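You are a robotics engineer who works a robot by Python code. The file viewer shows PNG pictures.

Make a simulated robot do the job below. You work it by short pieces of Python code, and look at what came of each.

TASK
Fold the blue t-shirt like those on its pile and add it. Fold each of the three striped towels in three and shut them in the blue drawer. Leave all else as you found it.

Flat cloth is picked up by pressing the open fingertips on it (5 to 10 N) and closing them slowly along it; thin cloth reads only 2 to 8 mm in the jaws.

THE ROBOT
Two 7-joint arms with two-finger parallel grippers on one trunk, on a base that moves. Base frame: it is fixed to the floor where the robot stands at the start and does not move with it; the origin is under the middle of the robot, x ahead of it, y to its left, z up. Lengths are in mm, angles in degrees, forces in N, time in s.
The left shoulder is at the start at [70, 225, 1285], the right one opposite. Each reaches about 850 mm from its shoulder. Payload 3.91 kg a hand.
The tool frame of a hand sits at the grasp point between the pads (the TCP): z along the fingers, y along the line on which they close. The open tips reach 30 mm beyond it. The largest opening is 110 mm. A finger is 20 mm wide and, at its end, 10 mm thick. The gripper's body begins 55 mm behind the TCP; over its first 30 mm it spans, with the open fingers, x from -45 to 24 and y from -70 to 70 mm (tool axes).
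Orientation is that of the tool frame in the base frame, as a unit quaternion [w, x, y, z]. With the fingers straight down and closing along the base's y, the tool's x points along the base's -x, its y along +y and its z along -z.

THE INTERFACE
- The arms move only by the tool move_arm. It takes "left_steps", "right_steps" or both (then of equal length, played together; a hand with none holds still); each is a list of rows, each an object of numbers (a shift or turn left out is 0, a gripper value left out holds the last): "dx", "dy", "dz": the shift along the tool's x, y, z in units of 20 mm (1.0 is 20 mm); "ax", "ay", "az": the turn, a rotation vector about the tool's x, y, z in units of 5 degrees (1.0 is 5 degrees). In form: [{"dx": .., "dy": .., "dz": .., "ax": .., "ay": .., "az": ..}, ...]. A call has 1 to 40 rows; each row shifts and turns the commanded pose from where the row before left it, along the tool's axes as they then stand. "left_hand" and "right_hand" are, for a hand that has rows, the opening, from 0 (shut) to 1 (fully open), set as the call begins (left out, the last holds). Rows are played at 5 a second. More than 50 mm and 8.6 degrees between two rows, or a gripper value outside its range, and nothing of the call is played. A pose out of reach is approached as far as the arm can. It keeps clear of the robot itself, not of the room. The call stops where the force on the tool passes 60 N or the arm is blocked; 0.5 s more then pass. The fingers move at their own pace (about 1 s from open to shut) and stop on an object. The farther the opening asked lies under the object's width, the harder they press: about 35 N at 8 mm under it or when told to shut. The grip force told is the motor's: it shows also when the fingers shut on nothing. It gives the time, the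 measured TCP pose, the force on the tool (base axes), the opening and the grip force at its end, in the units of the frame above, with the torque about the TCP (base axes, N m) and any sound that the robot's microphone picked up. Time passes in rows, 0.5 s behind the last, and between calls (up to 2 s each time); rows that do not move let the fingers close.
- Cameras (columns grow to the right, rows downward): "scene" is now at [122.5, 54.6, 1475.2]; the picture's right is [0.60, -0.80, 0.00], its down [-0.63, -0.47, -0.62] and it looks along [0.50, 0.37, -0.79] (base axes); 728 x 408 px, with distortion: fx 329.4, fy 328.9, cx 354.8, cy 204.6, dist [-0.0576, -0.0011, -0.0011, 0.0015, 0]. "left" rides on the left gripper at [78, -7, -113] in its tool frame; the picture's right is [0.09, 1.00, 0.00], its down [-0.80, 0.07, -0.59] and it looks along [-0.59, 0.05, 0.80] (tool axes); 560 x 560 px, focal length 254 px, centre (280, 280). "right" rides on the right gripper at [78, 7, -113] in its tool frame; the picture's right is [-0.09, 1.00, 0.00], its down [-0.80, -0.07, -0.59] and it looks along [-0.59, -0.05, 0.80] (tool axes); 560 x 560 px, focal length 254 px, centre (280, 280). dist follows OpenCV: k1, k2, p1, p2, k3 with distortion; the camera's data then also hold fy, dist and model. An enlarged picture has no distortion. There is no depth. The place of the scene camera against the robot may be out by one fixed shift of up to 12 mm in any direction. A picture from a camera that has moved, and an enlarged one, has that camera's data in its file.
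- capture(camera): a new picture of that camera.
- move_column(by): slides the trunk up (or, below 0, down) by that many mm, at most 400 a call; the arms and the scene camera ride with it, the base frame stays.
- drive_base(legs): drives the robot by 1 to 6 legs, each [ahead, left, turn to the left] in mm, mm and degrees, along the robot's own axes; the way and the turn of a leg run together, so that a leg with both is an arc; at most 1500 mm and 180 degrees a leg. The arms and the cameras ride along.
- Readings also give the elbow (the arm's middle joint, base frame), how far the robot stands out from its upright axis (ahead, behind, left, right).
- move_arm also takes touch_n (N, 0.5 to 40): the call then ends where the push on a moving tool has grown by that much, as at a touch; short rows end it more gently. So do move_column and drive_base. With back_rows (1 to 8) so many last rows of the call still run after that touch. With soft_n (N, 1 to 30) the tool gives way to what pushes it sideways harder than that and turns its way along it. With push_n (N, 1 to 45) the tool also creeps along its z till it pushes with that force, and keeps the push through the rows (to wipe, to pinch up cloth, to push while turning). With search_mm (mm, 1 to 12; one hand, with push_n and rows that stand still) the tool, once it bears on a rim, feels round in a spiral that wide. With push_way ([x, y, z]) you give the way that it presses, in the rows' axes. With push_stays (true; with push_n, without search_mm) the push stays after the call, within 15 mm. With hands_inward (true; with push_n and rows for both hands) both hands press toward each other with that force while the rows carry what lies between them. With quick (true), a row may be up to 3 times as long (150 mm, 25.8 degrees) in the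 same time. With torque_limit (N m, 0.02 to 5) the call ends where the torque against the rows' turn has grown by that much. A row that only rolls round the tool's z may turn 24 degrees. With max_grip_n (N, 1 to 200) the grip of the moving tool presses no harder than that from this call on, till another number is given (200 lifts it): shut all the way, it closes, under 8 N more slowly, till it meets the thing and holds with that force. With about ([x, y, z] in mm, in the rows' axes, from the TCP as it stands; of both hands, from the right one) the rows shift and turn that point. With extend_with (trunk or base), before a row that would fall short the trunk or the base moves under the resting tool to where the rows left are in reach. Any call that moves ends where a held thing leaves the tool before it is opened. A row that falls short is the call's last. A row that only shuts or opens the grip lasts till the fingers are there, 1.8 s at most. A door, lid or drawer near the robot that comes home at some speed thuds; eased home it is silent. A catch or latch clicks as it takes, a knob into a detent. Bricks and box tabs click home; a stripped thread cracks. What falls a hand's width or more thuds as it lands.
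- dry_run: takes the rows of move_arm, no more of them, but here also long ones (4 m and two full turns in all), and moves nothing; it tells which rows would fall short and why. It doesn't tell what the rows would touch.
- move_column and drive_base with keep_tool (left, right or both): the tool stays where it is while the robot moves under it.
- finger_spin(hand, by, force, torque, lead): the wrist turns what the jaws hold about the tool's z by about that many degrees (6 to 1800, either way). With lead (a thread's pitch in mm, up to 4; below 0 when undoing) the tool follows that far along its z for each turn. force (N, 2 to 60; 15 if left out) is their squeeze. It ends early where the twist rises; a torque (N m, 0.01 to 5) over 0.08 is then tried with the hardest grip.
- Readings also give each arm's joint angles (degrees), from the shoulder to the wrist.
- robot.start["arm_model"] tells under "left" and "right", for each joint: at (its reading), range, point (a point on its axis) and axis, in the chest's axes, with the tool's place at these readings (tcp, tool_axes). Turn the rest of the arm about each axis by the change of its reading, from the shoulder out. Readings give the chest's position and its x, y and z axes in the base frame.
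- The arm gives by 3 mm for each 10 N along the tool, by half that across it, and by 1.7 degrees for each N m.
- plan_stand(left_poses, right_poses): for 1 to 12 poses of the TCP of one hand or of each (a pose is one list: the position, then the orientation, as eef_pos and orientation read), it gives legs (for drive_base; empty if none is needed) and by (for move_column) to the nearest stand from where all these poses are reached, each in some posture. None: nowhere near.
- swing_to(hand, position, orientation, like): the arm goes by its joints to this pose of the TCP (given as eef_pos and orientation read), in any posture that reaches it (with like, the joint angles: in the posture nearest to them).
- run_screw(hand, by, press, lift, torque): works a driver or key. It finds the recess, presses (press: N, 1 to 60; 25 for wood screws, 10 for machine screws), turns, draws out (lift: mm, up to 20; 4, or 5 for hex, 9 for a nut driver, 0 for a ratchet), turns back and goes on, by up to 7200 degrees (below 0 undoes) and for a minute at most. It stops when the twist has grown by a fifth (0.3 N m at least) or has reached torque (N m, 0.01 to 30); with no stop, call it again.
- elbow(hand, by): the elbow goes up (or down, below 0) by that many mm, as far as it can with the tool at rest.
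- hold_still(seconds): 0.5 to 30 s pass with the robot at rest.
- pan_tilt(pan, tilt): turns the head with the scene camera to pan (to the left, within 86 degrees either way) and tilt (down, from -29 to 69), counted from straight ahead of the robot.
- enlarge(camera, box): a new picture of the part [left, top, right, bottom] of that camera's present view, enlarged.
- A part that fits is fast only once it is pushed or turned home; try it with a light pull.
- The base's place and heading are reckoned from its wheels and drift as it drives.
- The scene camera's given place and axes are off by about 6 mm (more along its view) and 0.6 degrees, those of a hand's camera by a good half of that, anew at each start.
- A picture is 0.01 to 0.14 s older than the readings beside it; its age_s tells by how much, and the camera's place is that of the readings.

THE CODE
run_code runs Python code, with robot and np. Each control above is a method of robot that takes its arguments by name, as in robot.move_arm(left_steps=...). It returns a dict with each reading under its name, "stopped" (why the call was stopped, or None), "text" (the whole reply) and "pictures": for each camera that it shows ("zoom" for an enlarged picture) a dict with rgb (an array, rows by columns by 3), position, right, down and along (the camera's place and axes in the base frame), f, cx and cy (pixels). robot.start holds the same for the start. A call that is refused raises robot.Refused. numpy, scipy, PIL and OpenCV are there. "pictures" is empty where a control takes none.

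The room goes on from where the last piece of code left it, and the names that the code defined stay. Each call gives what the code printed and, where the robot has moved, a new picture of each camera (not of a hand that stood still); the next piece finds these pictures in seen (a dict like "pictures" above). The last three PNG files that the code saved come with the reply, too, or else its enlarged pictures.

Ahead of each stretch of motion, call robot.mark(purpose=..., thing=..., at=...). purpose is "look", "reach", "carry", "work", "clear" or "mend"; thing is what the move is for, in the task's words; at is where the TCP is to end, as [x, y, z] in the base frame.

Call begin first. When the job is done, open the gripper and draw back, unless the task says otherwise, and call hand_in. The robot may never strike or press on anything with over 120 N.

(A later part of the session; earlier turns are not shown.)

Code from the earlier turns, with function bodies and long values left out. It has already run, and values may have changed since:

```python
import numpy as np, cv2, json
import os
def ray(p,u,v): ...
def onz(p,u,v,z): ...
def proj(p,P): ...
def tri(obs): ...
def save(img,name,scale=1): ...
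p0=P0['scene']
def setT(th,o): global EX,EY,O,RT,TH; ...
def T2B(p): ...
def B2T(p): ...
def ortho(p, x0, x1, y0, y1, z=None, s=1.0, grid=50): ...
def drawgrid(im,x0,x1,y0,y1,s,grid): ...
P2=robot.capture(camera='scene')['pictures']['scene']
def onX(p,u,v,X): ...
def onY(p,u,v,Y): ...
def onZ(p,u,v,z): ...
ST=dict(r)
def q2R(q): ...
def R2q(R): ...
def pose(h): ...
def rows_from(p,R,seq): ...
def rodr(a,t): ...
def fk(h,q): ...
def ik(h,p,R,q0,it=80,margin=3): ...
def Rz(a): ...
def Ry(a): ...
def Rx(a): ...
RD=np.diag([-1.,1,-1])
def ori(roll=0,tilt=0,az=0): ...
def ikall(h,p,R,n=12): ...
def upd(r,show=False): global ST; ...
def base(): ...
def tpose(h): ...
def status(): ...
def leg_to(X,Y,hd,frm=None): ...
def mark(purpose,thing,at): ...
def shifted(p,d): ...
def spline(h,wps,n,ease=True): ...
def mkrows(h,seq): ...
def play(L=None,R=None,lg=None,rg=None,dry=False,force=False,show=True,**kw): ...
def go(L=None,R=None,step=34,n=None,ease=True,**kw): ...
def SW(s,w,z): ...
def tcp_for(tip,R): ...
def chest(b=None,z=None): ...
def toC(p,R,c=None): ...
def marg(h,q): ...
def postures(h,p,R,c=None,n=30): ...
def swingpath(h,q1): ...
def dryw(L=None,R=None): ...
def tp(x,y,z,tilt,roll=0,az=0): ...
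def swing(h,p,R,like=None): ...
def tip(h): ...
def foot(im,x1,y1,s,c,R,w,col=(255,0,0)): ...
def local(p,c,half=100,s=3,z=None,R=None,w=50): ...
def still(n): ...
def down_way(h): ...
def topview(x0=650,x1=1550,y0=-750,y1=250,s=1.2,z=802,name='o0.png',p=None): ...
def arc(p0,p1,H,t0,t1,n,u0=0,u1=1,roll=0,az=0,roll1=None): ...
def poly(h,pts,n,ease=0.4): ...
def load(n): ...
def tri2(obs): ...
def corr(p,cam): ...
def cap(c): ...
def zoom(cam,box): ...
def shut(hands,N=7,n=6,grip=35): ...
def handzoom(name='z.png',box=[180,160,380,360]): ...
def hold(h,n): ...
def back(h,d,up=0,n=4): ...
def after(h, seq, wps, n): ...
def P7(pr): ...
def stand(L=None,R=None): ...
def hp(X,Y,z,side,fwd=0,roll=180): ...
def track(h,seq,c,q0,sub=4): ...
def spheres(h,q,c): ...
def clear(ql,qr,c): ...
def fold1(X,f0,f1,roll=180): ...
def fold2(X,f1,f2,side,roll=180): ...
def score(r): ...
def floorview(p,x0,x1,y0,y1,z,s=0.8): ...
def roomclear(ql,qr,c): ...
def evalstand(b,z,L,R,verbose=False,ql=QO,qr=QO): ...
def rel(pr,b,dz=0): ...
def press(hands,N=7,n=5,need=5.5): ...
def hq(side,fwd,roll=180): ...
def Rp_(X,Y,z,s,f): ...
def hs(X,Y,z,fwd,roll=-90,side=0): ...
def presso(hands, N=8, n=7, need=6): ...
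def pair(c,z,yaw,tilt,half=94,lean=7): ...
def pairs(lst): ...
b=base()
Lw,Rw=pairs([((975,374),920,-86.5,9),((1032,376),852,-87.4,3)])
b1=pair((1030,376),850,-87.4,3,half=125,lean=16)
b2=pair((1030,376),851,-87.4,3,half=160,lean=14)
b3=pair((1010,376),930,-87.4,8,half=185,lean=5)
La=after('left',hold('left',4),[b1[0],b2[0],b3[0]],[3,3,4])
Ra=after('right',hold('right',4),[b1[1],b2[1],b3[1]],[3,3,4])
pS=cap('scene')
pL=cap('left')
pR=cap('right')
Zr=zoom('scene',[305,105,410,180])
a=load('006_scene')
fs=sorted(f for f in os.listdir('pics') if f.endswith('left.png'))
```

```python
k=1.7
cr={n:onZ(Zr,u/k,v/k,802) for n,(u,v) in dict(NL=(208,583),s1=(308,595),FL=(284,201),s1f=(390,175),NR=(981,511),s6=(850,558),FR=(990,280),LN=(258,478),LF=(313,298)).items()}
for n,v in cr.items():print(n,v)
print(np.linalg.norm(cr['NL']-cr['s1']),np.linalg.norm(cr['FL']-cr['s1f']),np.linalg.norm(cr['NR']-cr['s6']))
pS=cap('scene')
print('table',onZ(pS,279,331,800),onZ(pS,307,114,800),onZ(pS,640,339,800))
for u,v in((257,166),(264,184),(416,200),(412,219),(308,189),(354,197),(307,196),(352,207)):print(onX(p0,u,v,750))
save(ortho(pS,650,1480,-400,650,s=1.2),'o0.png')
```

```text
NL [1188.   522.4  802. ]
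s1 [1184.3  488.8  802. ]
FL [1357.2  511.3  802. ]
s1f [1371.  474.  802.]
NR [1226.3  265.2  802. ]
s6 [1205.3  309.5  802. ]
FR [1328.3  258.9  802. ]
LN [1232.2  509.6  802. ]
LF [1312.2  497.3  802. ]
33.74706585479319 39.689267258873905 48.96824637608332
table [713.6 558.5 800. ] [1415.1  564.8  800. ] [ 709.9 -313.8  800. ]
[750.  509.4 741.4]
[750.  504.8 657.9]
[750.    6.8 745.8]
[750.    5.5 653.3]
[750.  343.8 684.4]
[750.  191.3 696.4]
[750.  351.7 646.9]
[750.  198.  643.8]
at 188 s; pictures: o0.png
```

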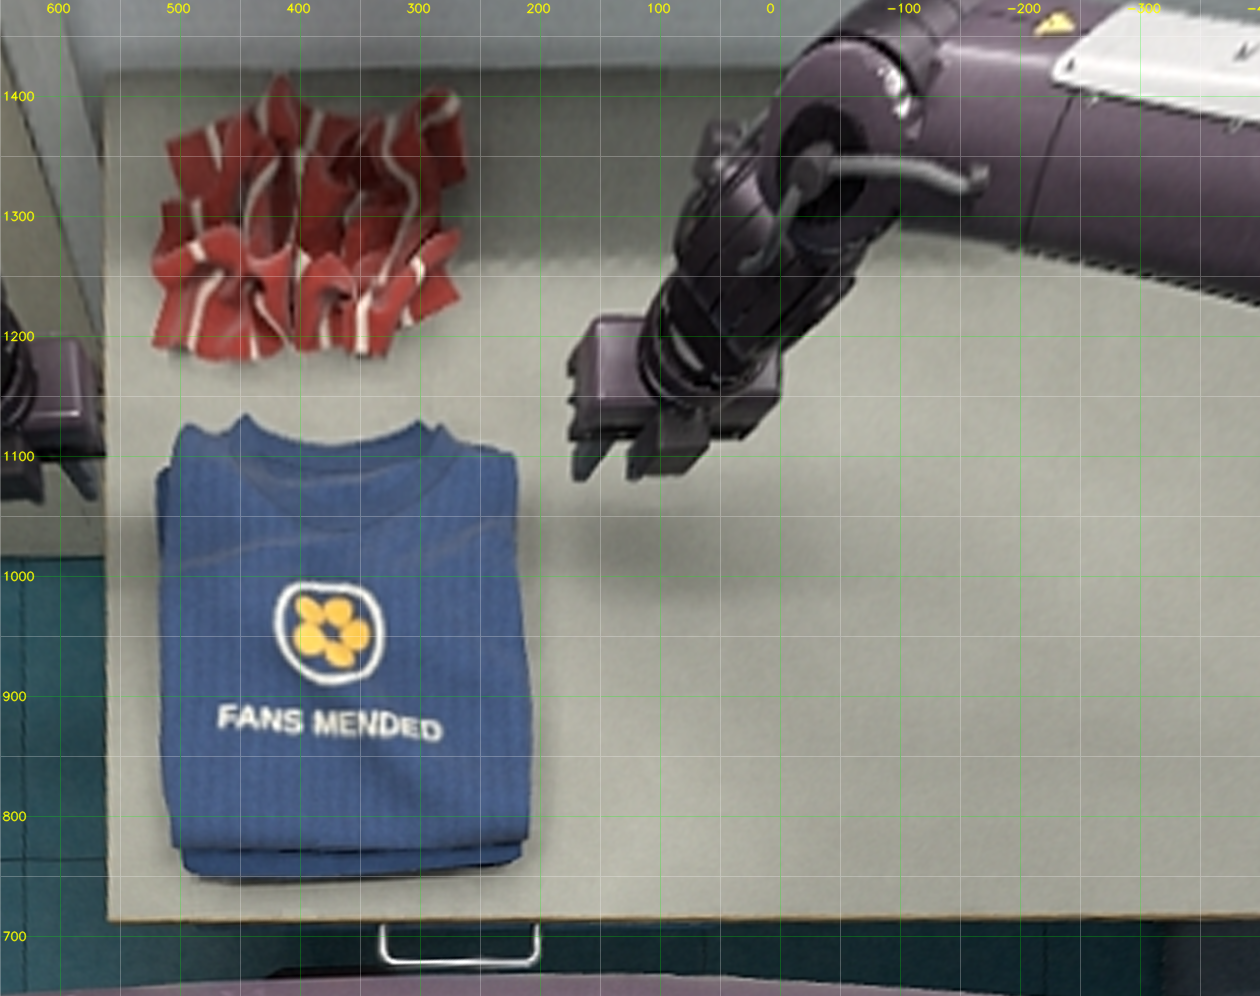

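```python
for uv in((283,98),(500,103),(640,109)):print('back',onX(P2,*uv,1455))
for z in(1380,1400,1420):print(z,onZ(P2,228,108,z),onZ(P2,500,111,z),onZ(P2,500,118,z-20))
def hY(X,Y,z,fwd,roll,az=0,side=0):
    R=Rx(side)@ori(roll,fwd,az);return (tcp_for([X,Y,z],R),R)
def roomclear(ql,qr,c):
    S_=np.vstack([spheres('left',ql,c),spheres('right',qr,c)]);P=c[0]+S_[:,:3]@c[1].T;r=S_[:,3]
    wall=(P[:,1]-r+995).min();backw=(1417-P[:,0]-r).min()
    e=np.maximum(np.array([1160,-2000,1360])-P,0);e[:,1]=np.maximum(P[:,1]-640,0);shelf=(np.linalg.norm(e,axis=1)-r).min()
    return wall,backw,shelf
for z in(1250,1300):
  for b in([660,215,32],[660,215,25],[660,180,40],[640,215,32],[670,230,28]):
    L=[hY(1207,498,802,8,180),hY(1150,500,900,20,180),hY(1150,500,900,20,180),hY(1170,400,950,25,180)]
    R=[hY(1200,250,900,20,180),hY(1300,400,900,25,180),hY(1338,488,802,25,180),hY(1370,330,950,30,180)]
    print(z,b,evalstand(b,z,L,R))
```

```text
back [1455.   516.2 1430.4]
back [1455.  -306.5 1425.7]
back [1455.  -788.8 1424.2]
1380 [1546.9  816.8 1380. ] [1630.8 -353.1 1380. ] [1560.4 -340.1 1360. ]
1400 [1358.1  706.1 1400. ] [1430.5 -304.7 1400. ] [1392.6 -299.  1380. ]
1420 [1169.2  595.3 1420. ] [1230.2 -256.3 1420. ] [1224.7 -257.9 1400. ]
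1250 [660, 215, 32] [0, 0, 3, 3, 0, 136, 906, 22, 76]
1250 [660, 215, 25] [0, 7, 16, 4, 2, 122, 905, 22, 83]
1250 [660, 180, 40] [25, 0, 3, 3, 0, 145, 912, 22, 64]
1250 [640, 215, 32] [8, 0, 3, 5, 1, 143, 905, 22, 82]
1250 [670, 230, 28] [0, 0, 16, 3, 0, 144, 906, 22, 78]
1300 [660, 215, 32] [6, 2, 3, 5, -3, 127, 911, 22, 50]
1300 [660, 215, 25] [0, 26, 17, 3, 1, 121, 909, 22, 61]
1300 [660, 180, 40] [35, 0, 3, 9, 1, 138, 915, 22, 42]
1300 [640, 215, 32] [19, 16, 3, 12, 4, 121, 910, 22, 57]
1300 [670, 230, 28] [0, 1, 12, 5, -3, 120, 910, 22, 53]
at 188 s; pictures: none, as the robot has not moved
```

```python
B2=[662,226,29];dz=ST['chest position'][2]-1265
Lw=[rel(hY(1195,495,890,10,180),B2,dz)];Rw=[rel(hY(1260,270,905,22,180),B2,dz)]
print(Lw[0][0],Rw[0][0])
mark('reach','red striped towel',hY(1207,498,802,8,180)[0])
go(Lw,Rw,lg=40/110,rg=40/110)
upd(robot.drive_base(legs=[leg_to(*B2)]),True)
upd(robot.move_column(by=-float(dz)),True)
pS=cap('scene');pL=cap('left');pR=cap('right')
save(np.hstack([ortho(p,1100,1450,230,600,z=802,s=1.4) for p in(pS,pL,pR)]),'z.png')
```

```text
[1064.9  370.8 1093.1] [1014.1  143.9 1106.4]
left joints allow a turn about the tool's z of: [140.0, -250.0]|right joints allow a turn about the tool's z of: [180.0, -180.0]
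t 189.7 base(T) [472.6 373.9   1.7] chest z 1438.9 head [0.1, 60.0]
  left [1064.7  369.4 1092.6] z [0.16, -0.08, -0.98] x [0.88, -0.45, 0.17] w 40.2 gf 0.2 F [ 2.7 -0.6  2.5] q [96, 0, -120, 62, -57, 12, -52] elb [ 836.  591. 1458.]
  right [1014.1  143.  1106.2] z [0.34, -0.17, -0.92] x [0.82, -0.42, 0.38] w 39.6 gf 0.1 F [-1.9  1.4 -2.1] q [87, 47, -101, 101, -74, -27, -8] elb [ 775.  -51. 1423.]
STOPPED: stopped in leg 1: the robot was blocked (the scanner: something stands in an arm's way); the commanded pose is now the measured one
stops so far: 1|stopped in leg 1: the robot was blocked (the scanner: something stands in an arm's way); the commanded pose is now the measured one
t 194.4 base(T) [536.4 305.2  11.8] chest z 1438.9 head [0.1, 60.0]
  left [1117.3  408.  1092.7] z [0.17, -0.05, -0.98] x [0.94, -0.29, 0.17] w 40.2 gf 0.1 F [0.4 0.2 1.6] q [96, 0, -120, 63, -57, 12, -52] elb [ 853.  586. 1458.]
  right [1106.6  176.2 1106.2] z [0.36, -0.11, -0.93] x [0.88, -0.27, 0.38] w 39.6 gf 0.1 F [-0.8  0.7 -0.8] q [87, 47, -101, 101, -74, -27, -8] elb [ 906.  -56. 1423.]
stops so far: 1
t 196.9 base(T) [536.4 305.2  11.8] chest z 1266.2 head [0.1, 60.0]
  left [1116.6  408.2  919.8] z [0.17, -0.05, -0.98] x [0.94, -0.29, 0.17] w 40.2 gf 0.0 F [ 0.9 -0.3  2.3] q [95, 0, -119, 62, -58, 12, -52] elb [ 853.  586. 1285.]
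  right [1106.4  176.2  933.5] z [0.36, -0.11, -0.92] x [0.88, -0.28, 0.38] w 39.6 gf 0.1 F [-2.   0.5  0.4] q [87, 47, -101, 101, -74, -27, -8] elb [ 906.  -56. 1250.]
at 197 s; pictures: scene, right, left, z.png
```

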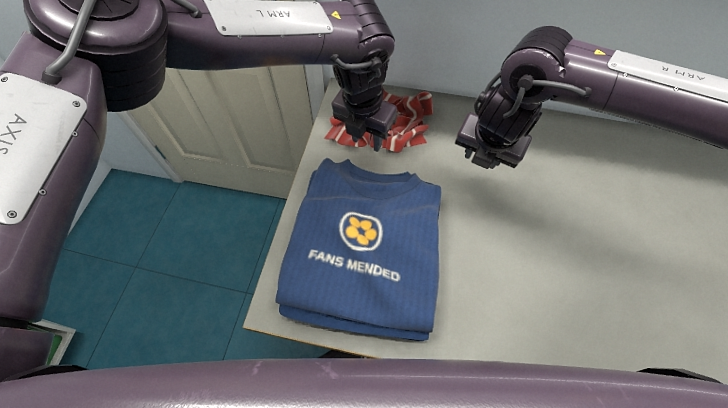

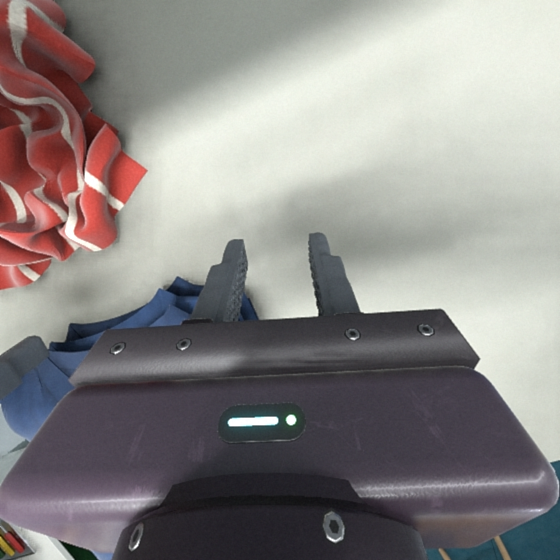

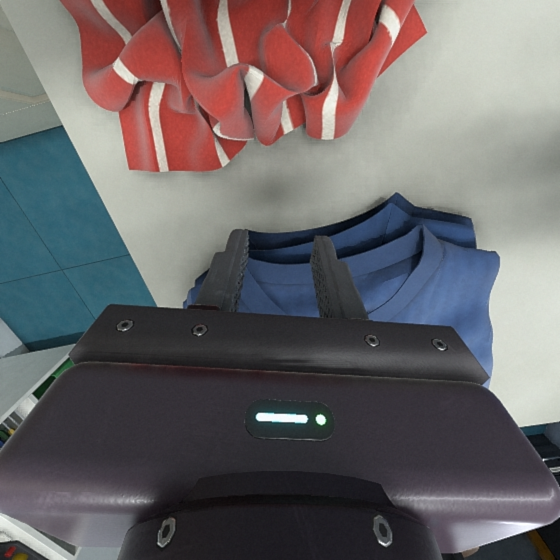

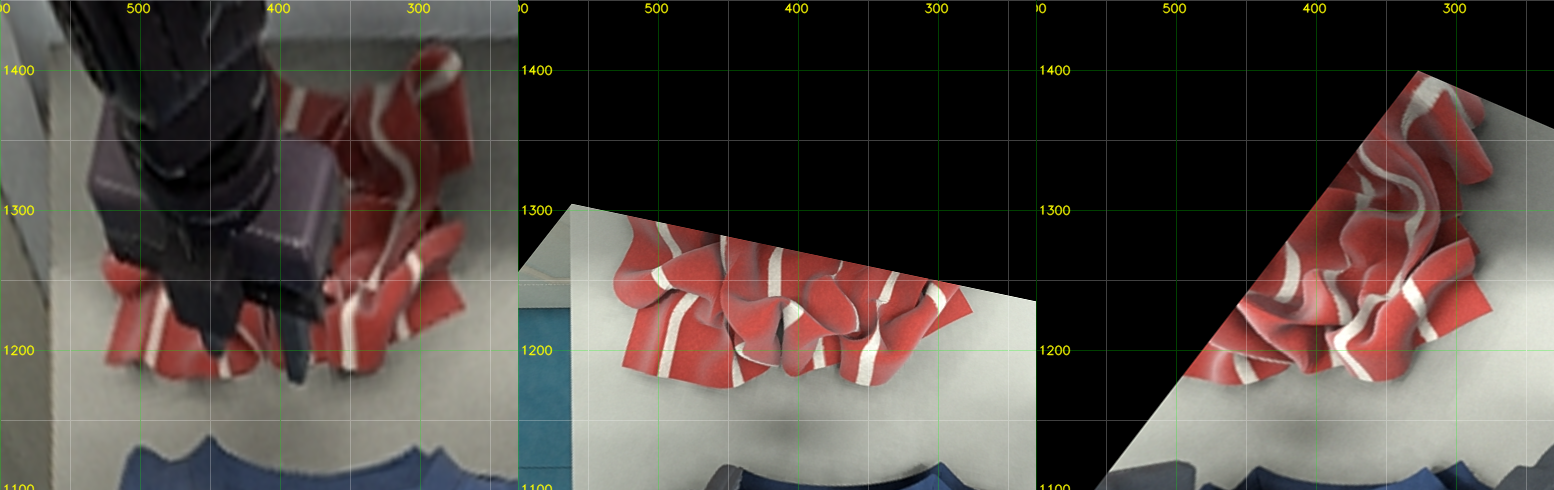

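```python
def drive(X,Y,hd,**kw):
    r=upd(robot.drive_base(legs=[leg_to(X,Y,hd)],**kw),True)
    if r.get('stopped'): raise RuntimeError('drive stopped')
mark('reach','red striped towel',hY(1207,498,802,8,180)[0])
drive(*B2)
pS=cap('scene');pL=cap('left');pR=cap('right')
save(np.hstack([ortho(p,1100,1450,230,600,z=802,s=1.4) for p in(pS,pL,pR)]),'z.png')
```

```text
stops so far: 1
t 198.9 base(T) [664.8 223.2  28.8] chest z 1266.2 head [0.1, 60.0]
  left [1190.2  492.6  919. ] z [0.17, 0.0, -0.98] x [0.98, -0.0, 0.17] w 40.2 gf 0.2 F [0.9 1.5 3.3] q [95, 0, -120, 62, -57, 12, -52] elb [ 886.  586. 1285.]
  right [1248.3  268.   932.7] z [0.38, 0.0, -0.93] x [0.93, -0.0, 0.38] w 39.6 gf 0.0 F [-1.9  0.1 -0.5] q [87, 47, -101, 101, -74, -27, -8] elb [1124.  -13. 1250.]
at 199 s; pictures: scene, right, left, z.png
```

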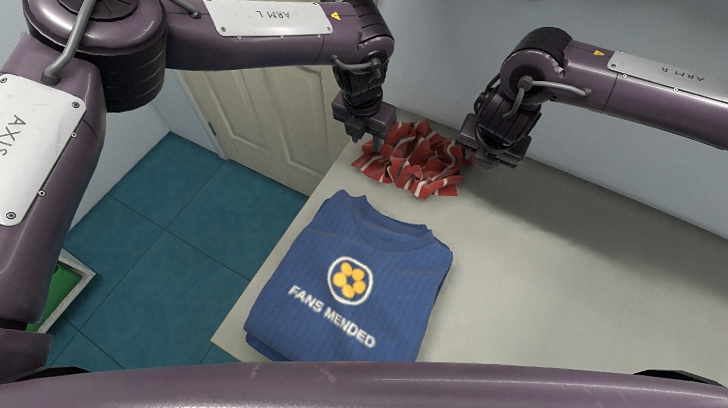

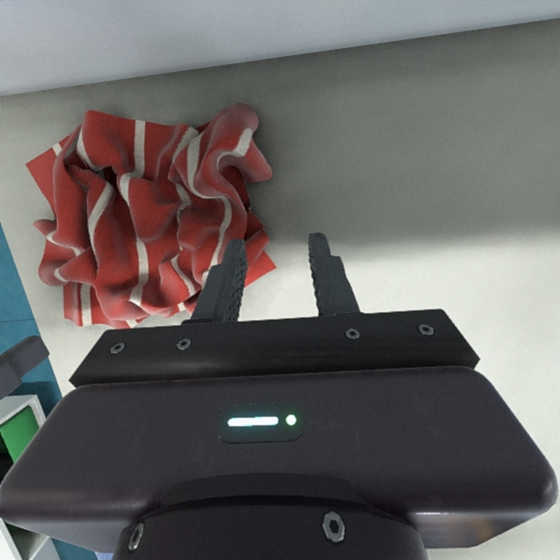

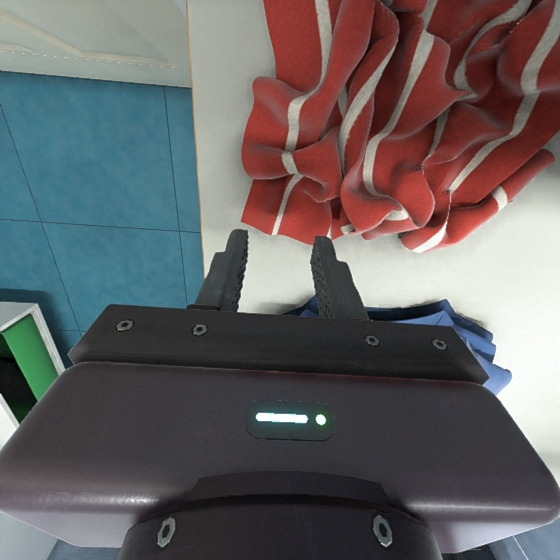

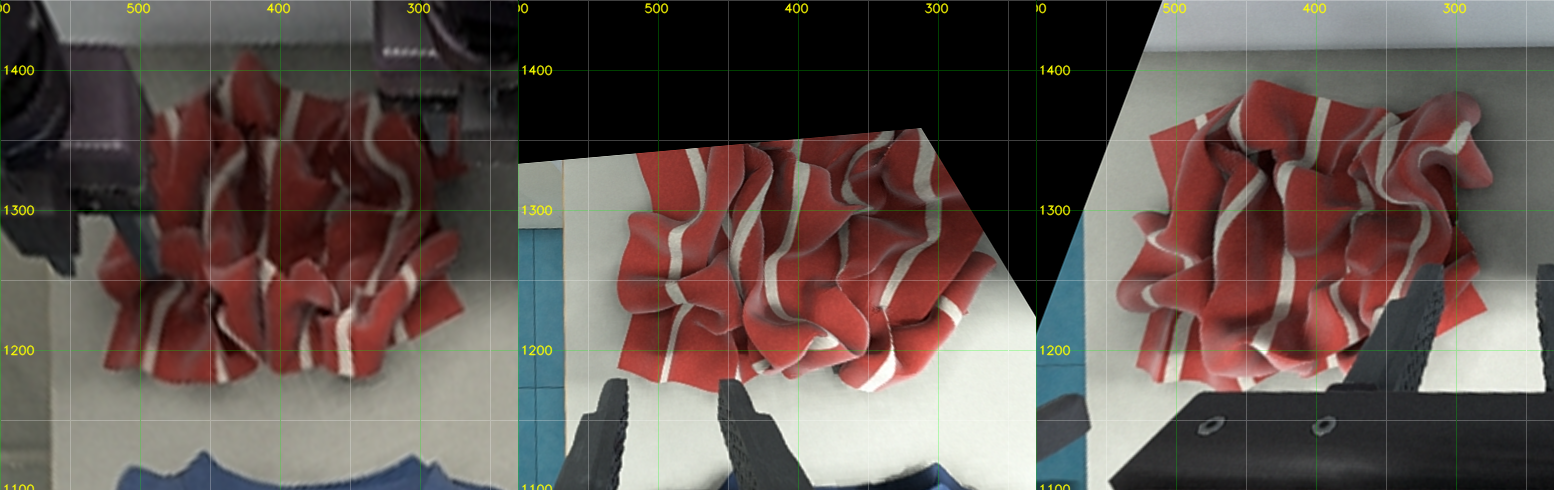

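```python
def hand(X,Y,z,yaw,fwd=0,side=0):
    """yaw: roll about vertical as in ori; fwd: lean about the closing axis (toward the camera side if >0 for roll 180); side: lean in the closing plane"""
    R=Rz(yaw)@Rx(side)@Ry(fwd)@RD
    return (tcp_for([X,Y,z],R),R)
print(hand(0,0,0,180,10)[1][:,2].round(2).tolist())
Lw=[hand(1194,498.5,845,167,6),hand(1194.5,498.5,809,167,6)]
mark('reach','red striped towel',Lw[-1][0])
go(Lw,None,n=5)
press(('left',),N=7,n=6)
save(zoom('left',[180,130,380,330])['rgb'],'z1.png')
shut(('left',))
save(zoom('left',[180,130,380,330])['rgb'],'z.png')
```

```text
[0.17, -0.0, -0.98]
left joints allow a turn about the tool's z of: [120.0, -350.0]|stops so far: 1
t 201.1 base(T) [664.8 223.1  28.8] chest z 1266.5 head [0.1, 60.0]
  left [1191.6  500.4  839.2] z [0.11, -0.02, -0.99] x [0.97, -0.22, 0.11] w 40.2 gf 0.2 F [3.3 0.7 1.8] q [85, -7, -126, 44, -54, 18, -71] elb [ 899.  550. 1228.]
  right [1248.2  268.1  932.7] z [0.38, 0.0, -0.93] x [0.93, -0.0, 0.38] w 39.6 gf 0.1 F [-1.8 -0.4 -1. ] q [87, 47, -101, 101, -74, -27, -8] elb [1124.  -13. 1250.]
left joints allow a turn about the tool's z of: [120.0, -350.0]|stops so far: 1
press [3.3] [array([1194.6,  499.6,  802.8])]
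left joints allow a turn about the tool's z of: [120.0, -350.0]|stops so far: 1
press [7.1] [array([1194.6,  499.7,  802.5])]
left joints allow a turn about the tool's z of: [120.0, -350.0]|stops so far: 1
t 209.8 base(T) [664.8 223.1  28.8] chest z 1266.6 head [0.1, 60.0]
  left [1192.   500.5  832.3] z [0.1, -0.02, -0.99] x [0.97, -0.22, 0.1] w 3.0 gf 3.8 F [-0.   1.9  8.7] q [84, -8, -127, 42, -53, 18, -71] elb [ 900.  545. 1222.]
  right [1248.   268.   932.9] z [0.38, 0.0, -0.92] x [0.92, -0.0, 0.38] w 39.6 gf 0.0 F [-1.5 -0.4 -1.2] q [87, 47, -101, 101, -74, -27, -8] elb [1124.  -13. 1250.]
left tip [1195.1  500.1  802.5]
at 210 s; pictures: scene, left, z1.png, z.png
```

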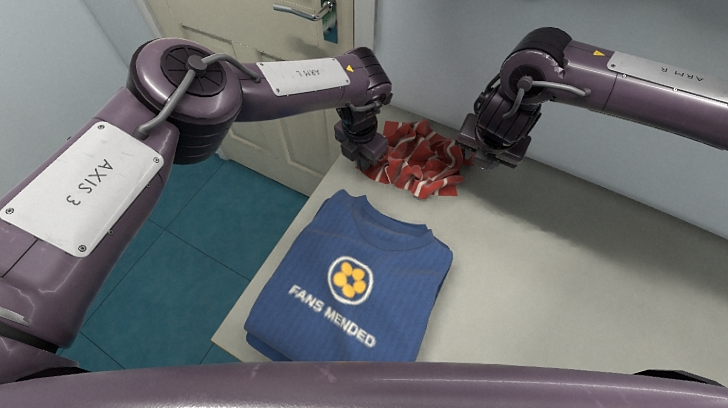

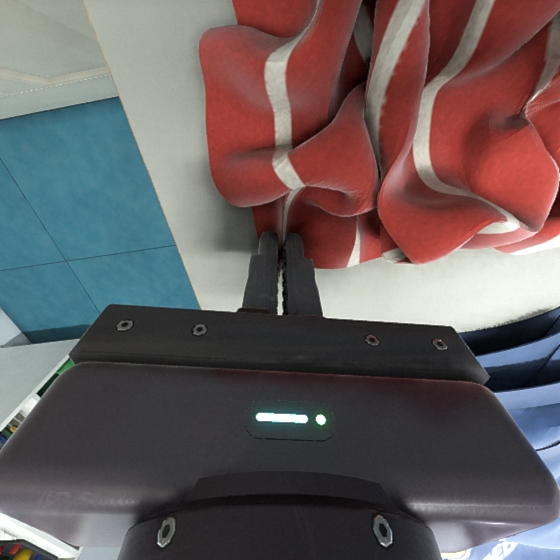

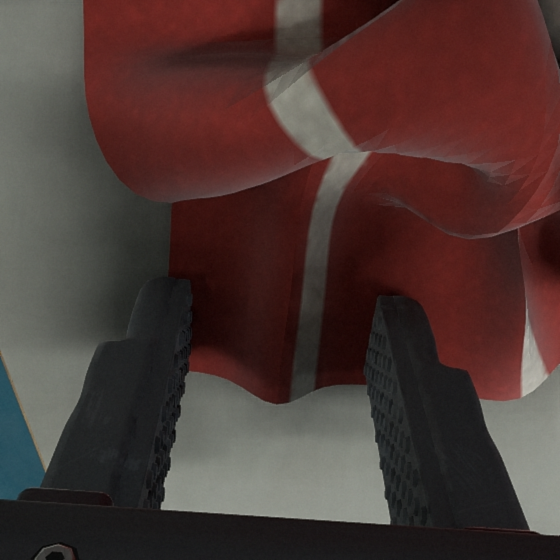

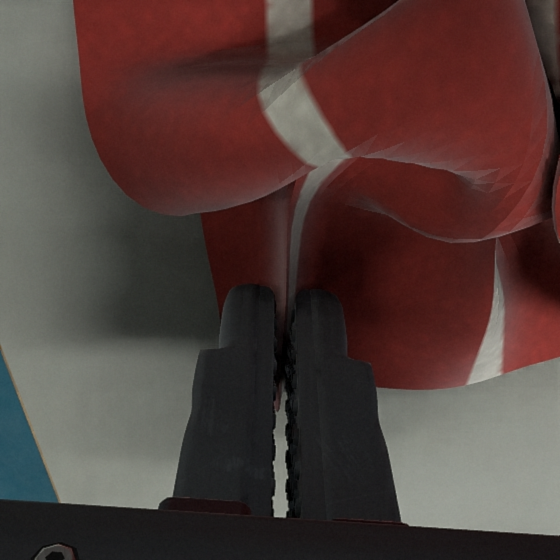

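```python
Lw=[hand(1185,503,835,170,10),hand(1150,520,885,178,20)]
Rw=[hand(1300,380,900,185,24),hand(1335,485,865,195,25)]
go(Lw,Rw,dry=True,n=12)
mark('reach','red striped towel',Rw[-1][0])
go(Lw,Rw,n=12,lg=0,rg=36/110)
pS=cap('scene');pR=cap('right')
save(np.hstack([ortho(p,1200,1450,380,600,z=802,s=2.6) for p in(pS,pR)]),'z.png')
```

```text
DRY: every row is in reach
left joints allow a turn about the tool's z of: [140.0, -260.0]|right joints allow a turn about the tool's z of: [350.0, -160.0]|stops so far: 1
t 213.4 base(T) [664.8 223.1  28.8] chest z 1266.5 head [0.1, 60.0]
  left [1139.1  520.5  910.8] z [0.34, -0.02, -0.94] x [0.94, -0.03, 0.34] w 3.0 gf 4.1 F [1.7 0.8 3.4] q [94, 20, -116, 87, -49, -7, -53] elb [ 827.  668. 1280.]
  right [1323.   483.3  892.5] z [0.41, 0.11, -0.91] x [0.88, 0.24, 0.42] w 35.5 gf 0.0 F [-3.1 -1.1 -1. ] q [81, 5, -104, 41, -58, -15, -40] elb [1096.  200. 1217.]
at 213 s; pictures: scene, right, left, z.png
```

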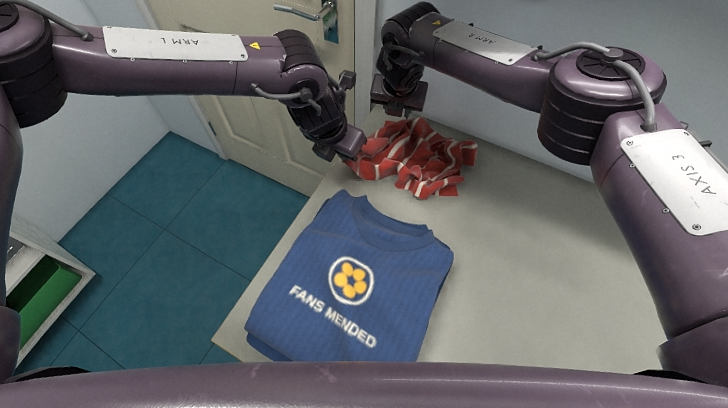

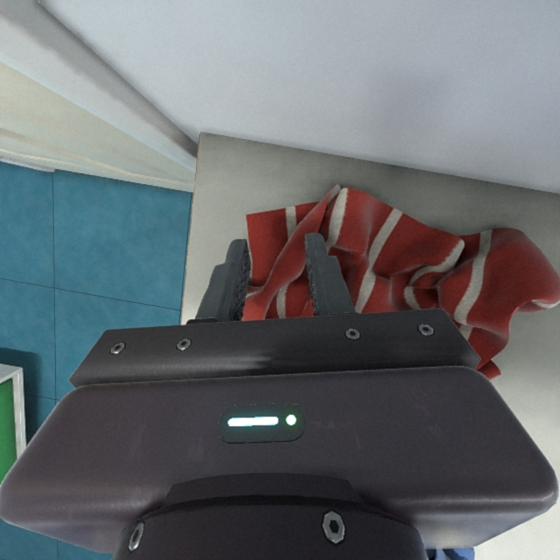

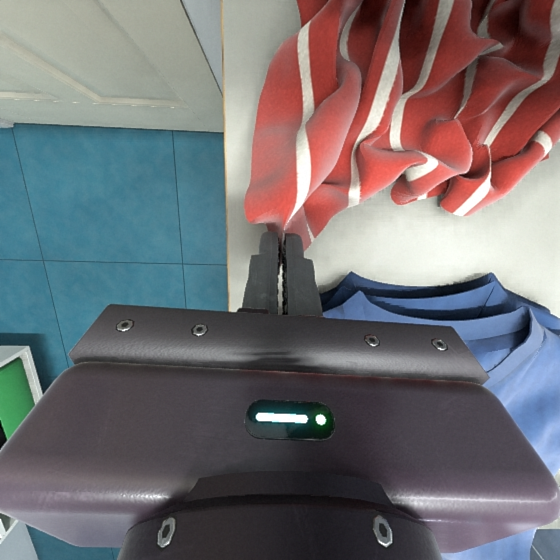

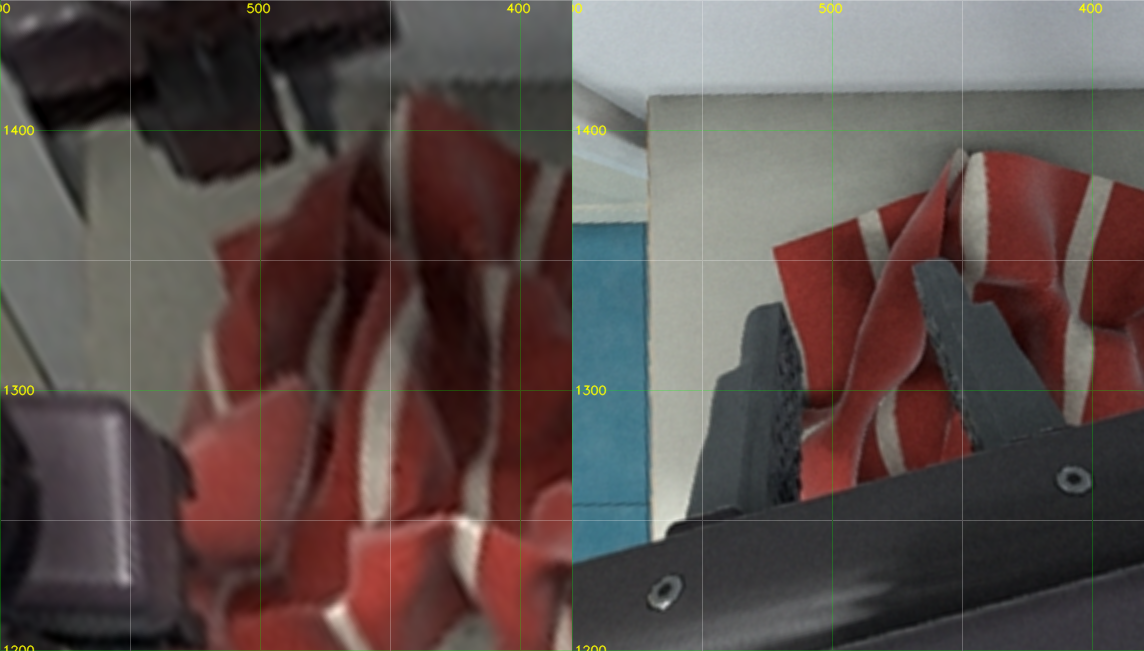

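```python
Rw=[hand(1346,510,835,196,22),hand(1350,501,812,196,21)]
mark('reach','red striped towel',Rw[-1][0])
go(None,Rw,n=5,rg=32/110)
press(('right',),N=7,n=7)
save(zoom('right',[180,130,380,330])['rgb'],'z1.png')
```

```text
right joints allow a turn about the tool's z of: [350.0, -60.0]|stops so far: 1
t 217.7 base(T) [664.8 223.1  28.8] chest z 1265.7 head [0.1, 60.0]
  left [1139.2  520.6  911. ] z [0.34, -0.02, -0.94] x [0.94, -0.03, 0.34] w 3.0 gf 3.9 F [1.6 0.8 3.3] q [94, 20, -116, 88, -49, -7, -53] elb [ 827.  668. 1280.]
  right [1340.   496.2  839.6] z [0.35, 0.1, -0.93] x [0.9, 0.26, 0.36] w 31.6 gf 0.1 F [-1.  -0.4 -1.5] q [56, -5, -30, 26, -18, -60, -125] elb [1041.  216. 1113.]
right joints allow a turn about the tool's z of: [340.0, -50.0]|stops so far: 1
press [7.5] [array([1351.4,  500.9,  805.2])]
at 219 s; pictures: scene, right, z1.png
```

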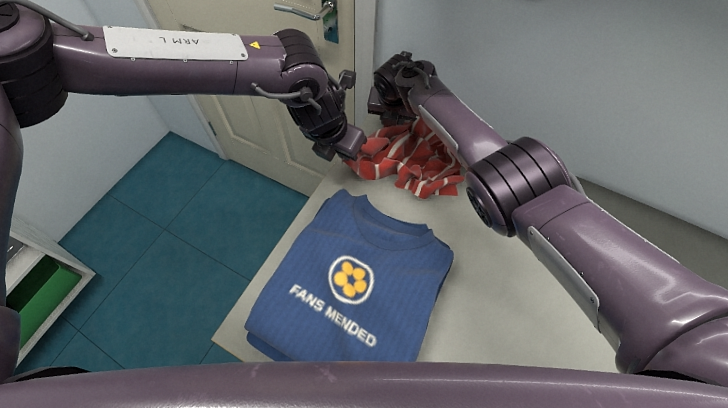

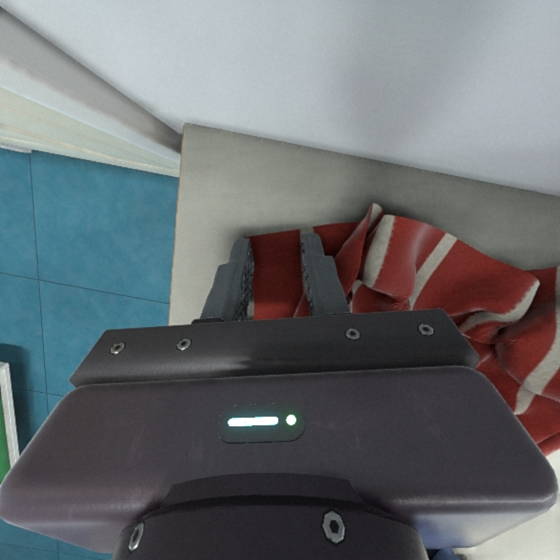

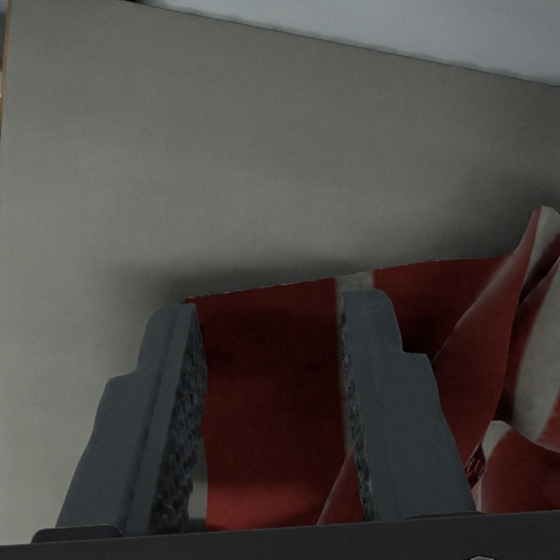

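```python
shut(('right',))
save(zoom('right',[180,130,380,330])['rgb'],'z.png')
```

```text
right joints allow a turn about the tool's z of: [340.0, -50.0]|stops so far: 1
t 221.9 base(T) [664.8 223.1  28.8] chest z 1265.8 head [0.1, 60.0]
  left [1138.7  520.8  911.2] z [0.35, -0.02, -0.94] x [0.94, -0.03, 0.35] w 3.0 gf 4.3 F [2.6 2.8 2.9] q [94, 20, -116, 87, -49, -7, -53] elb [ 827.  668. 1279.]
  right [1341.5  499.4  833.5] z [0.35, 0.1, -0.93] x [0.9, 0.26, 0.36] w 7.0 gf 32.2 F [-0.3 -0.6  7.1] q [59, -7, -30, 19, -16, -56, -126] elb [1041.  229. 1126.]
right tip [1351.9  502.3  805.5]
at 222 s; pictures: scene, right, z.png
```

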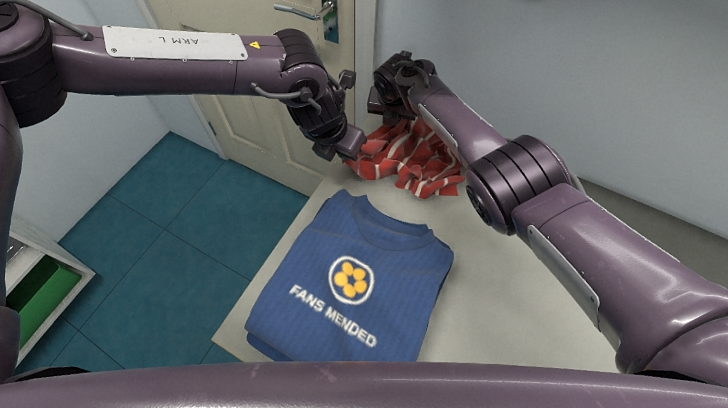

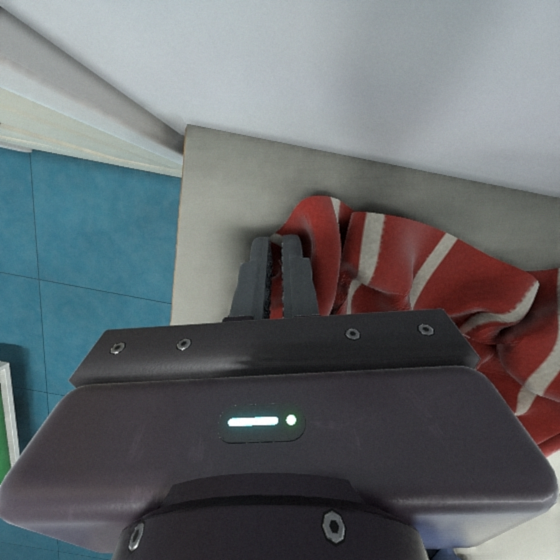

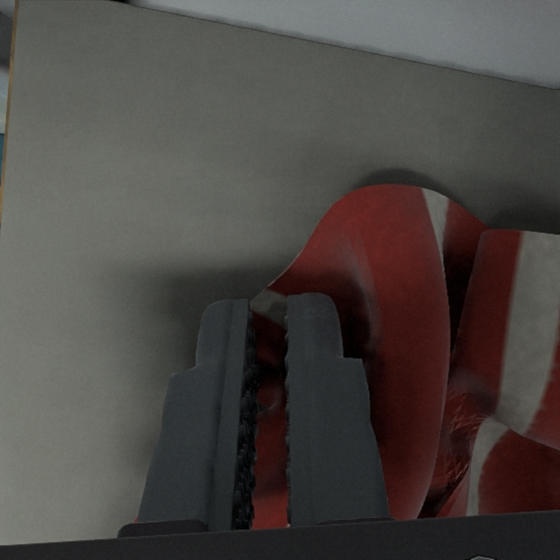

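```python
Rw=[hand(1348,500,830,195,22),hand(1352,470,905,190,26)]
mark('carry','red striped towel',Rw[-1][0])
go(None,Rw,n=6)
save(np.hstack([zoom('right',[150,110,410,370])['rgb'],zoom('left',[150,0,410,260])['rgb']]),'z.png')
save(zoom('scene',[320,80,490,210])['rgb'],'z1.png')
```

```text
right joints allow a turn about the tool's z of: [170.0, -160.0]|stops so far: 1
t 224.2 base(T) [664.8 223.1  28.8] chest z 1265.7 head [0.1, 60.0]
  left [1139.2  520.7  910.9] z [0.34, -0.02, -0.94] x [0.94, -0.03, 0.34] w 3.0 gf 3.4 F [2.4 0.8 2.7] q [94, 20, -116, 87, -49, -7, -53] elb [ 827.  668. 1279.]
  right [1337.8  466.6  927.9] z [0.42, 0.08, -0.9] x [0.89, 0.16, 0.43] w 2.4 gf 14.9 F [-1.8  0.8 -1.6] q [47, 3, -27, 57, -27, -78, -113] elb [1040.  166. 1075.]
at 224 s; pictures: scene, right, z.png, z1.png
```

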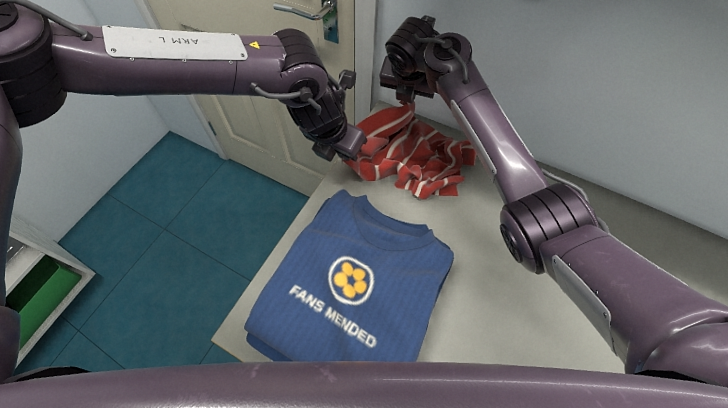

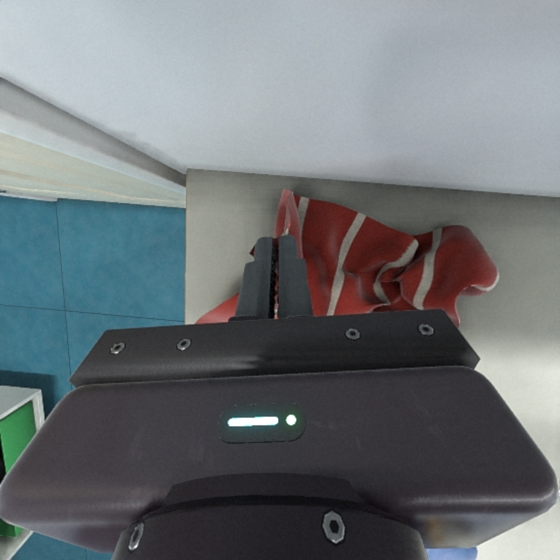

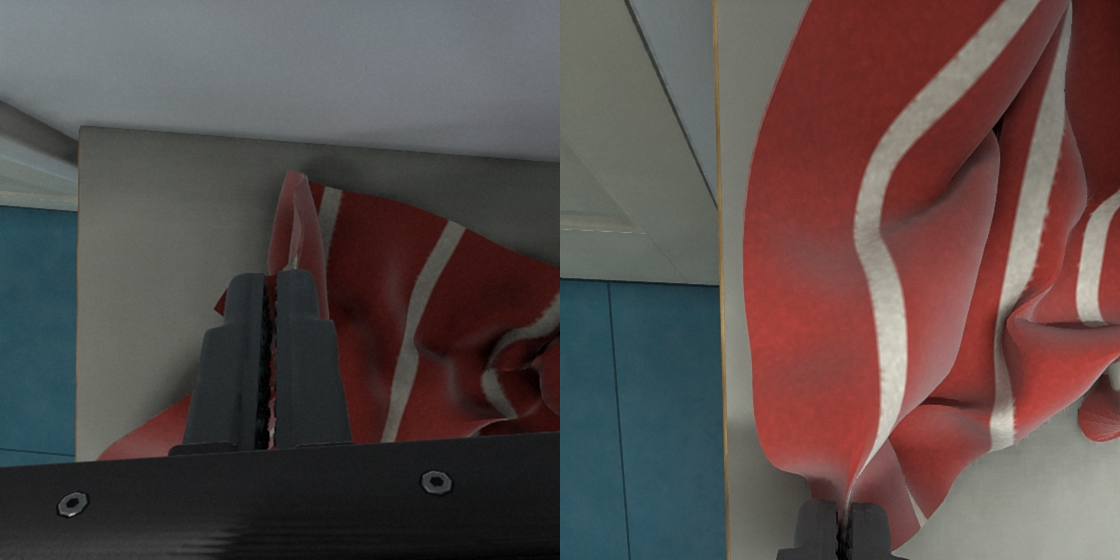

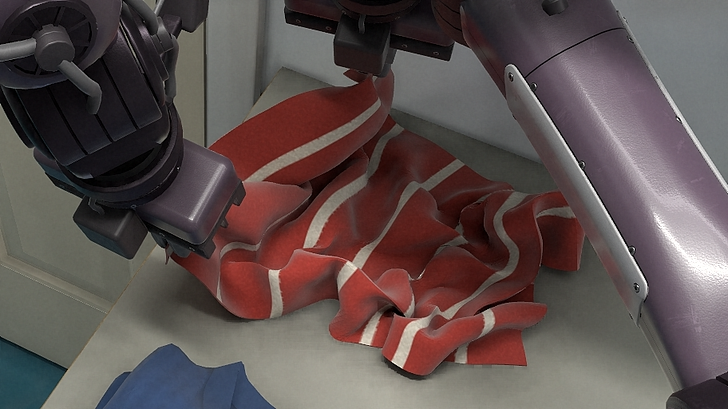

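```python
mark('carry','red striped towel',[1115,-220,1010])
upd(robot.elbow(hand='right',by=180),True)
upd(robot.move_column(by=100),True)
drive(560,-230,0)
upd(robot.pan_tilt(pan=0,tilt=52))
P4=topview(650,1480,-800,650,s=1)
```

```text
stops so far: 1
t 227.0 base(T) [664.8 223.1  28.8] chest z 1265.0 head [0.1, 60.0]
  left [1139.2  520.7  911. ] z [0.35, -0.02, -0.94] x [0.94, -0.03, 0.35] w 3.0 gf 3.6 F [1.4 1.4 1.2] q [94, 20, -116, 88, -49, -7, -53] elb [ 827.  670. 1279.]
  right [1337.5  466.5  927.9] z [0.43, 0.08, -0.9] x [0.89, 0.15, 0.44] w 2.5 gf 15.5 F [-1.5  0.1 -1.9] q [90, 5, -117, 47, -59, -6, -25] elb [1101.  198. 1258.]
STOPPED: the arm was blocked (right forearm on something outside, ahead, 1.39 m up); the commanded pose is now the measured one
the right forearm leant on something, up to 46 N|hardest press of base, trunk or arm so far: 33 N|stops so far: 2|stopped: the arm was blocked (right forearm on something outside, ahead, 1.39 m up); the commanded pose is now the measured one
t 228.7 base(T) [664.8 223.1  28.8] chest z 1335.8 head [0.1, 60.0]
  left [1139.9  520.9  988.7] z [0.34, -0.02, -0.94] x [0.94, -0.03, 0.34] w 3.0 gf 3.5 F [2.7 2.3 1.5] q [95, 20, -116, 88, -50, -6, -53] elb [ 826.  670. 1353.]
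  right [1336.6  467.  1002.9] z [0.43, 0.07, -0.9] x [0.89, 0.16, 0.44] w 2.5 gf 15.4 F [-2.2  0.4 -1. ] q [91, 6, -116, 47, -59, -6, -25] elb [1102.  197. 1331.]
STOPPED: stopped in leg 1: the robot was blocked (right forearm on something outside, ahead, 1.39 m up); the commanded pose is now the measured one
the right forearm leant on something, up to 45 N|hardest press of base, trunk or arm so far: 34 N|stops so far: 3|stopped in leg 1: the robot was blocked (right forearm on something outside, ahead, 1.39 m up); the commanded pose is now the measured one
t 231.2 base(T) [665.7 204.9  28. ] chest z 1335.4 head [0.1, 60.0]
  left [1145.1  496.3  988.6] z [0.34, -0.03, -0.94] x [0.94, -0.05, 0.34] w 3.0 gf 3.6 F [3.4 2.  3.2] q [95, 20, -116, 88, -50, -6, -53] elb [ 833.  650. 1353.]
  right [1338.9  439.5 1001.7] z [0.43, 0.07, -0.9] x [0.89, 0.14, 0.44] w 2.5 gf 16.1 F [-2.5  0.2 -1.2] q [91, 6, -116, 48, -59, -6, -25] elb [1101.  173. 1330.]
Traceback (most recent call last):
  File "code87", line 5, in <module>
    drive(560,-230,0)
    ~~~~~^^^^^^^^^^^^
  File "code81", line 4, in drive
    if r.get('stopped'): raise RuntimeError('drive stopped')
                         ^^^^^^^^^^^^^^^^^^^^^^^^^^^^^^^^^^^
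RuntimeError: drive stopped
at 231 s; hardest press of base, trunk or arm so far: 34 N; pictures: scene, right, left
```

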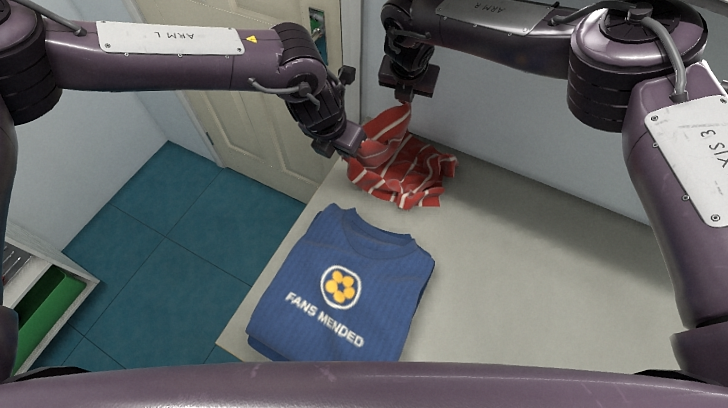

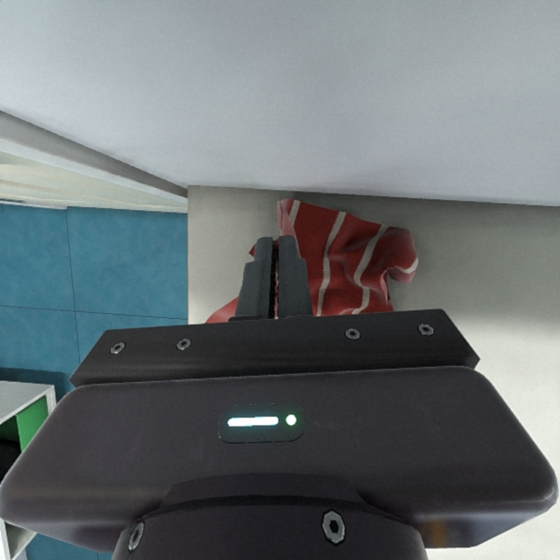

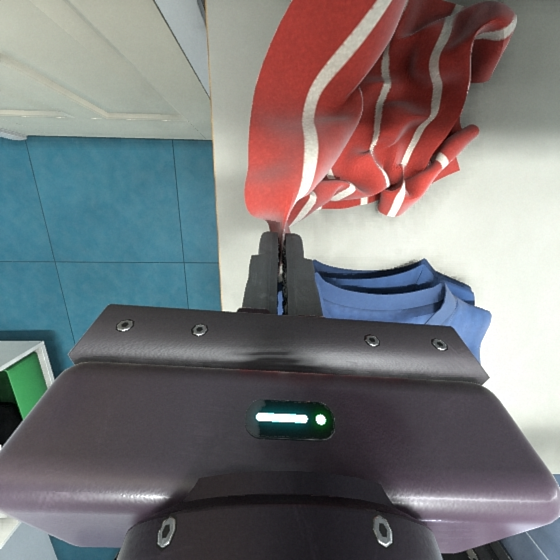

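```python
def upd(r,show=False,ok=False):
    for k,v in r.items():
        if k not in('pictures',): ST[k]=v
    extra=[l for l in r['text'].split('\n') if not any(l.startswith(k) for k in('clock','left_','right_','trunk travel','robot x','stands out','chest ','head pan','left joints allow','right joints allow','stops so far','hardest press'))]
    if extra: print('|'.join(extra))
    if show or r.get('stopped'): status()
    if r.get('stopped') and not ok: raise RuntimeError('STOPPED: '+str(r['stopped']))
    return r
def roomclear(ql,qr,c):
    S_=np.vstack([spheres('left',ql,c),spheres('right',qr,c)]);P=c[0]+S_[:,:3]@c[1].T;r=S_[:,3].copy()
    r[r>45]+=22   # elbow and forearm housings are larger than the links
    wall=(P[:,1]-r+990).min();backw=(1417-P[:,0]-r).min()
    e=np.maximum(np.array([1120,-2000,1385])-P,0);e[:,1]=np.maximum(P[:,1]-640,0);shelf=(np.linalg.norm(e,axis=1)-r).min()
    for yb in(490,-230,-930):
        e=np.maximum(np.array([1180,0,1345])-P,0);e[:,1]=np.maximum(np.abs(P[:,1]-yb)-25,0);shelf=min(shelf,(np.linalg.norm(e,axis=1)-r).min())
    return wall,backw,shelf
def qnow(): return np.array(ST['left_joint angles']),np.array(ST['right_joint angles'])
def drivecheck(X,Y,hd,dz=0):
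    b=base();lg=leg_to(X,Y,hd);out=[];x=b.copy()
    for k in range(21):
        out.append(roomclear(*qnow(),chest(x,ST['chest position'][2]+dz)))
        x=x+np.r_[(Rz(x[2]+lg[2]/40)@np.array([lg[0],lg[1],0]))[:2]/20,lg[2]/20]
    return np.array(out).min(0)
def drive(X,Y,hd,lim=20,**kw):
    if 'keep_tool' not in kw:
        m=drivecheck(X,Y,hd);print('drive clearance (wall, back, shelf)',m)
        if m.min()<lim: raise RuntimeError('too close')
    upd(robot.drive_base(legs=[leg_to(X,Y,hd)],**kw),True)
def column(by,lim=20,**kw):
    c=chest();m=np.array(roomclear(*qnow(),(c[0]+[0,0,by],c[1])));print('column clearance',m)
    if m.min()<lim and by>0: raise RuntimeError('too close')
    upd(robot.move_column(by=float(by),**kw),True)
print(roomclear(*qnow(),chest()))
mark('mend','red striped towel',tpose('right')[0]-[0,0,70])
column(-70)
print(drivecheck(560,-230,0))
```

```text
(np.float64(951.7131769138298), np.float64(29.116823230945556), np.float64(-21.576740024603374))
column clearance [951.7  29.1  47.5]
t 232.9 base(T) [665.7 204.9  28. ] chest z 1265.9 head [0.1, 60.0]
  left [1144.7  496.3  919.2] z [0.34, -0.03, -0.94] x [0.94, -0.05, 0.35] w 3.0 gf 3.8 F [1.1 0.6 1.4] q [95, 20, -116, 88, -50, -6, -53] elb [ 833.  650. 1284.]
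  right [1338.8  439.2  932.3] z [0.43, 0.07, -0.9] x [0.89, 0.14, 0.44] w 2.5 gf 16.0 F [-0.5  0.9 -1. ] q [90, 6, -116, 47, -59, -6, -25] elb [1101.  173. 1260.]
[441.6  15.5  46. ]
at 233 s; hardest press of base, trunk or arm so far: 34 N; pictures: scene, right, left
```

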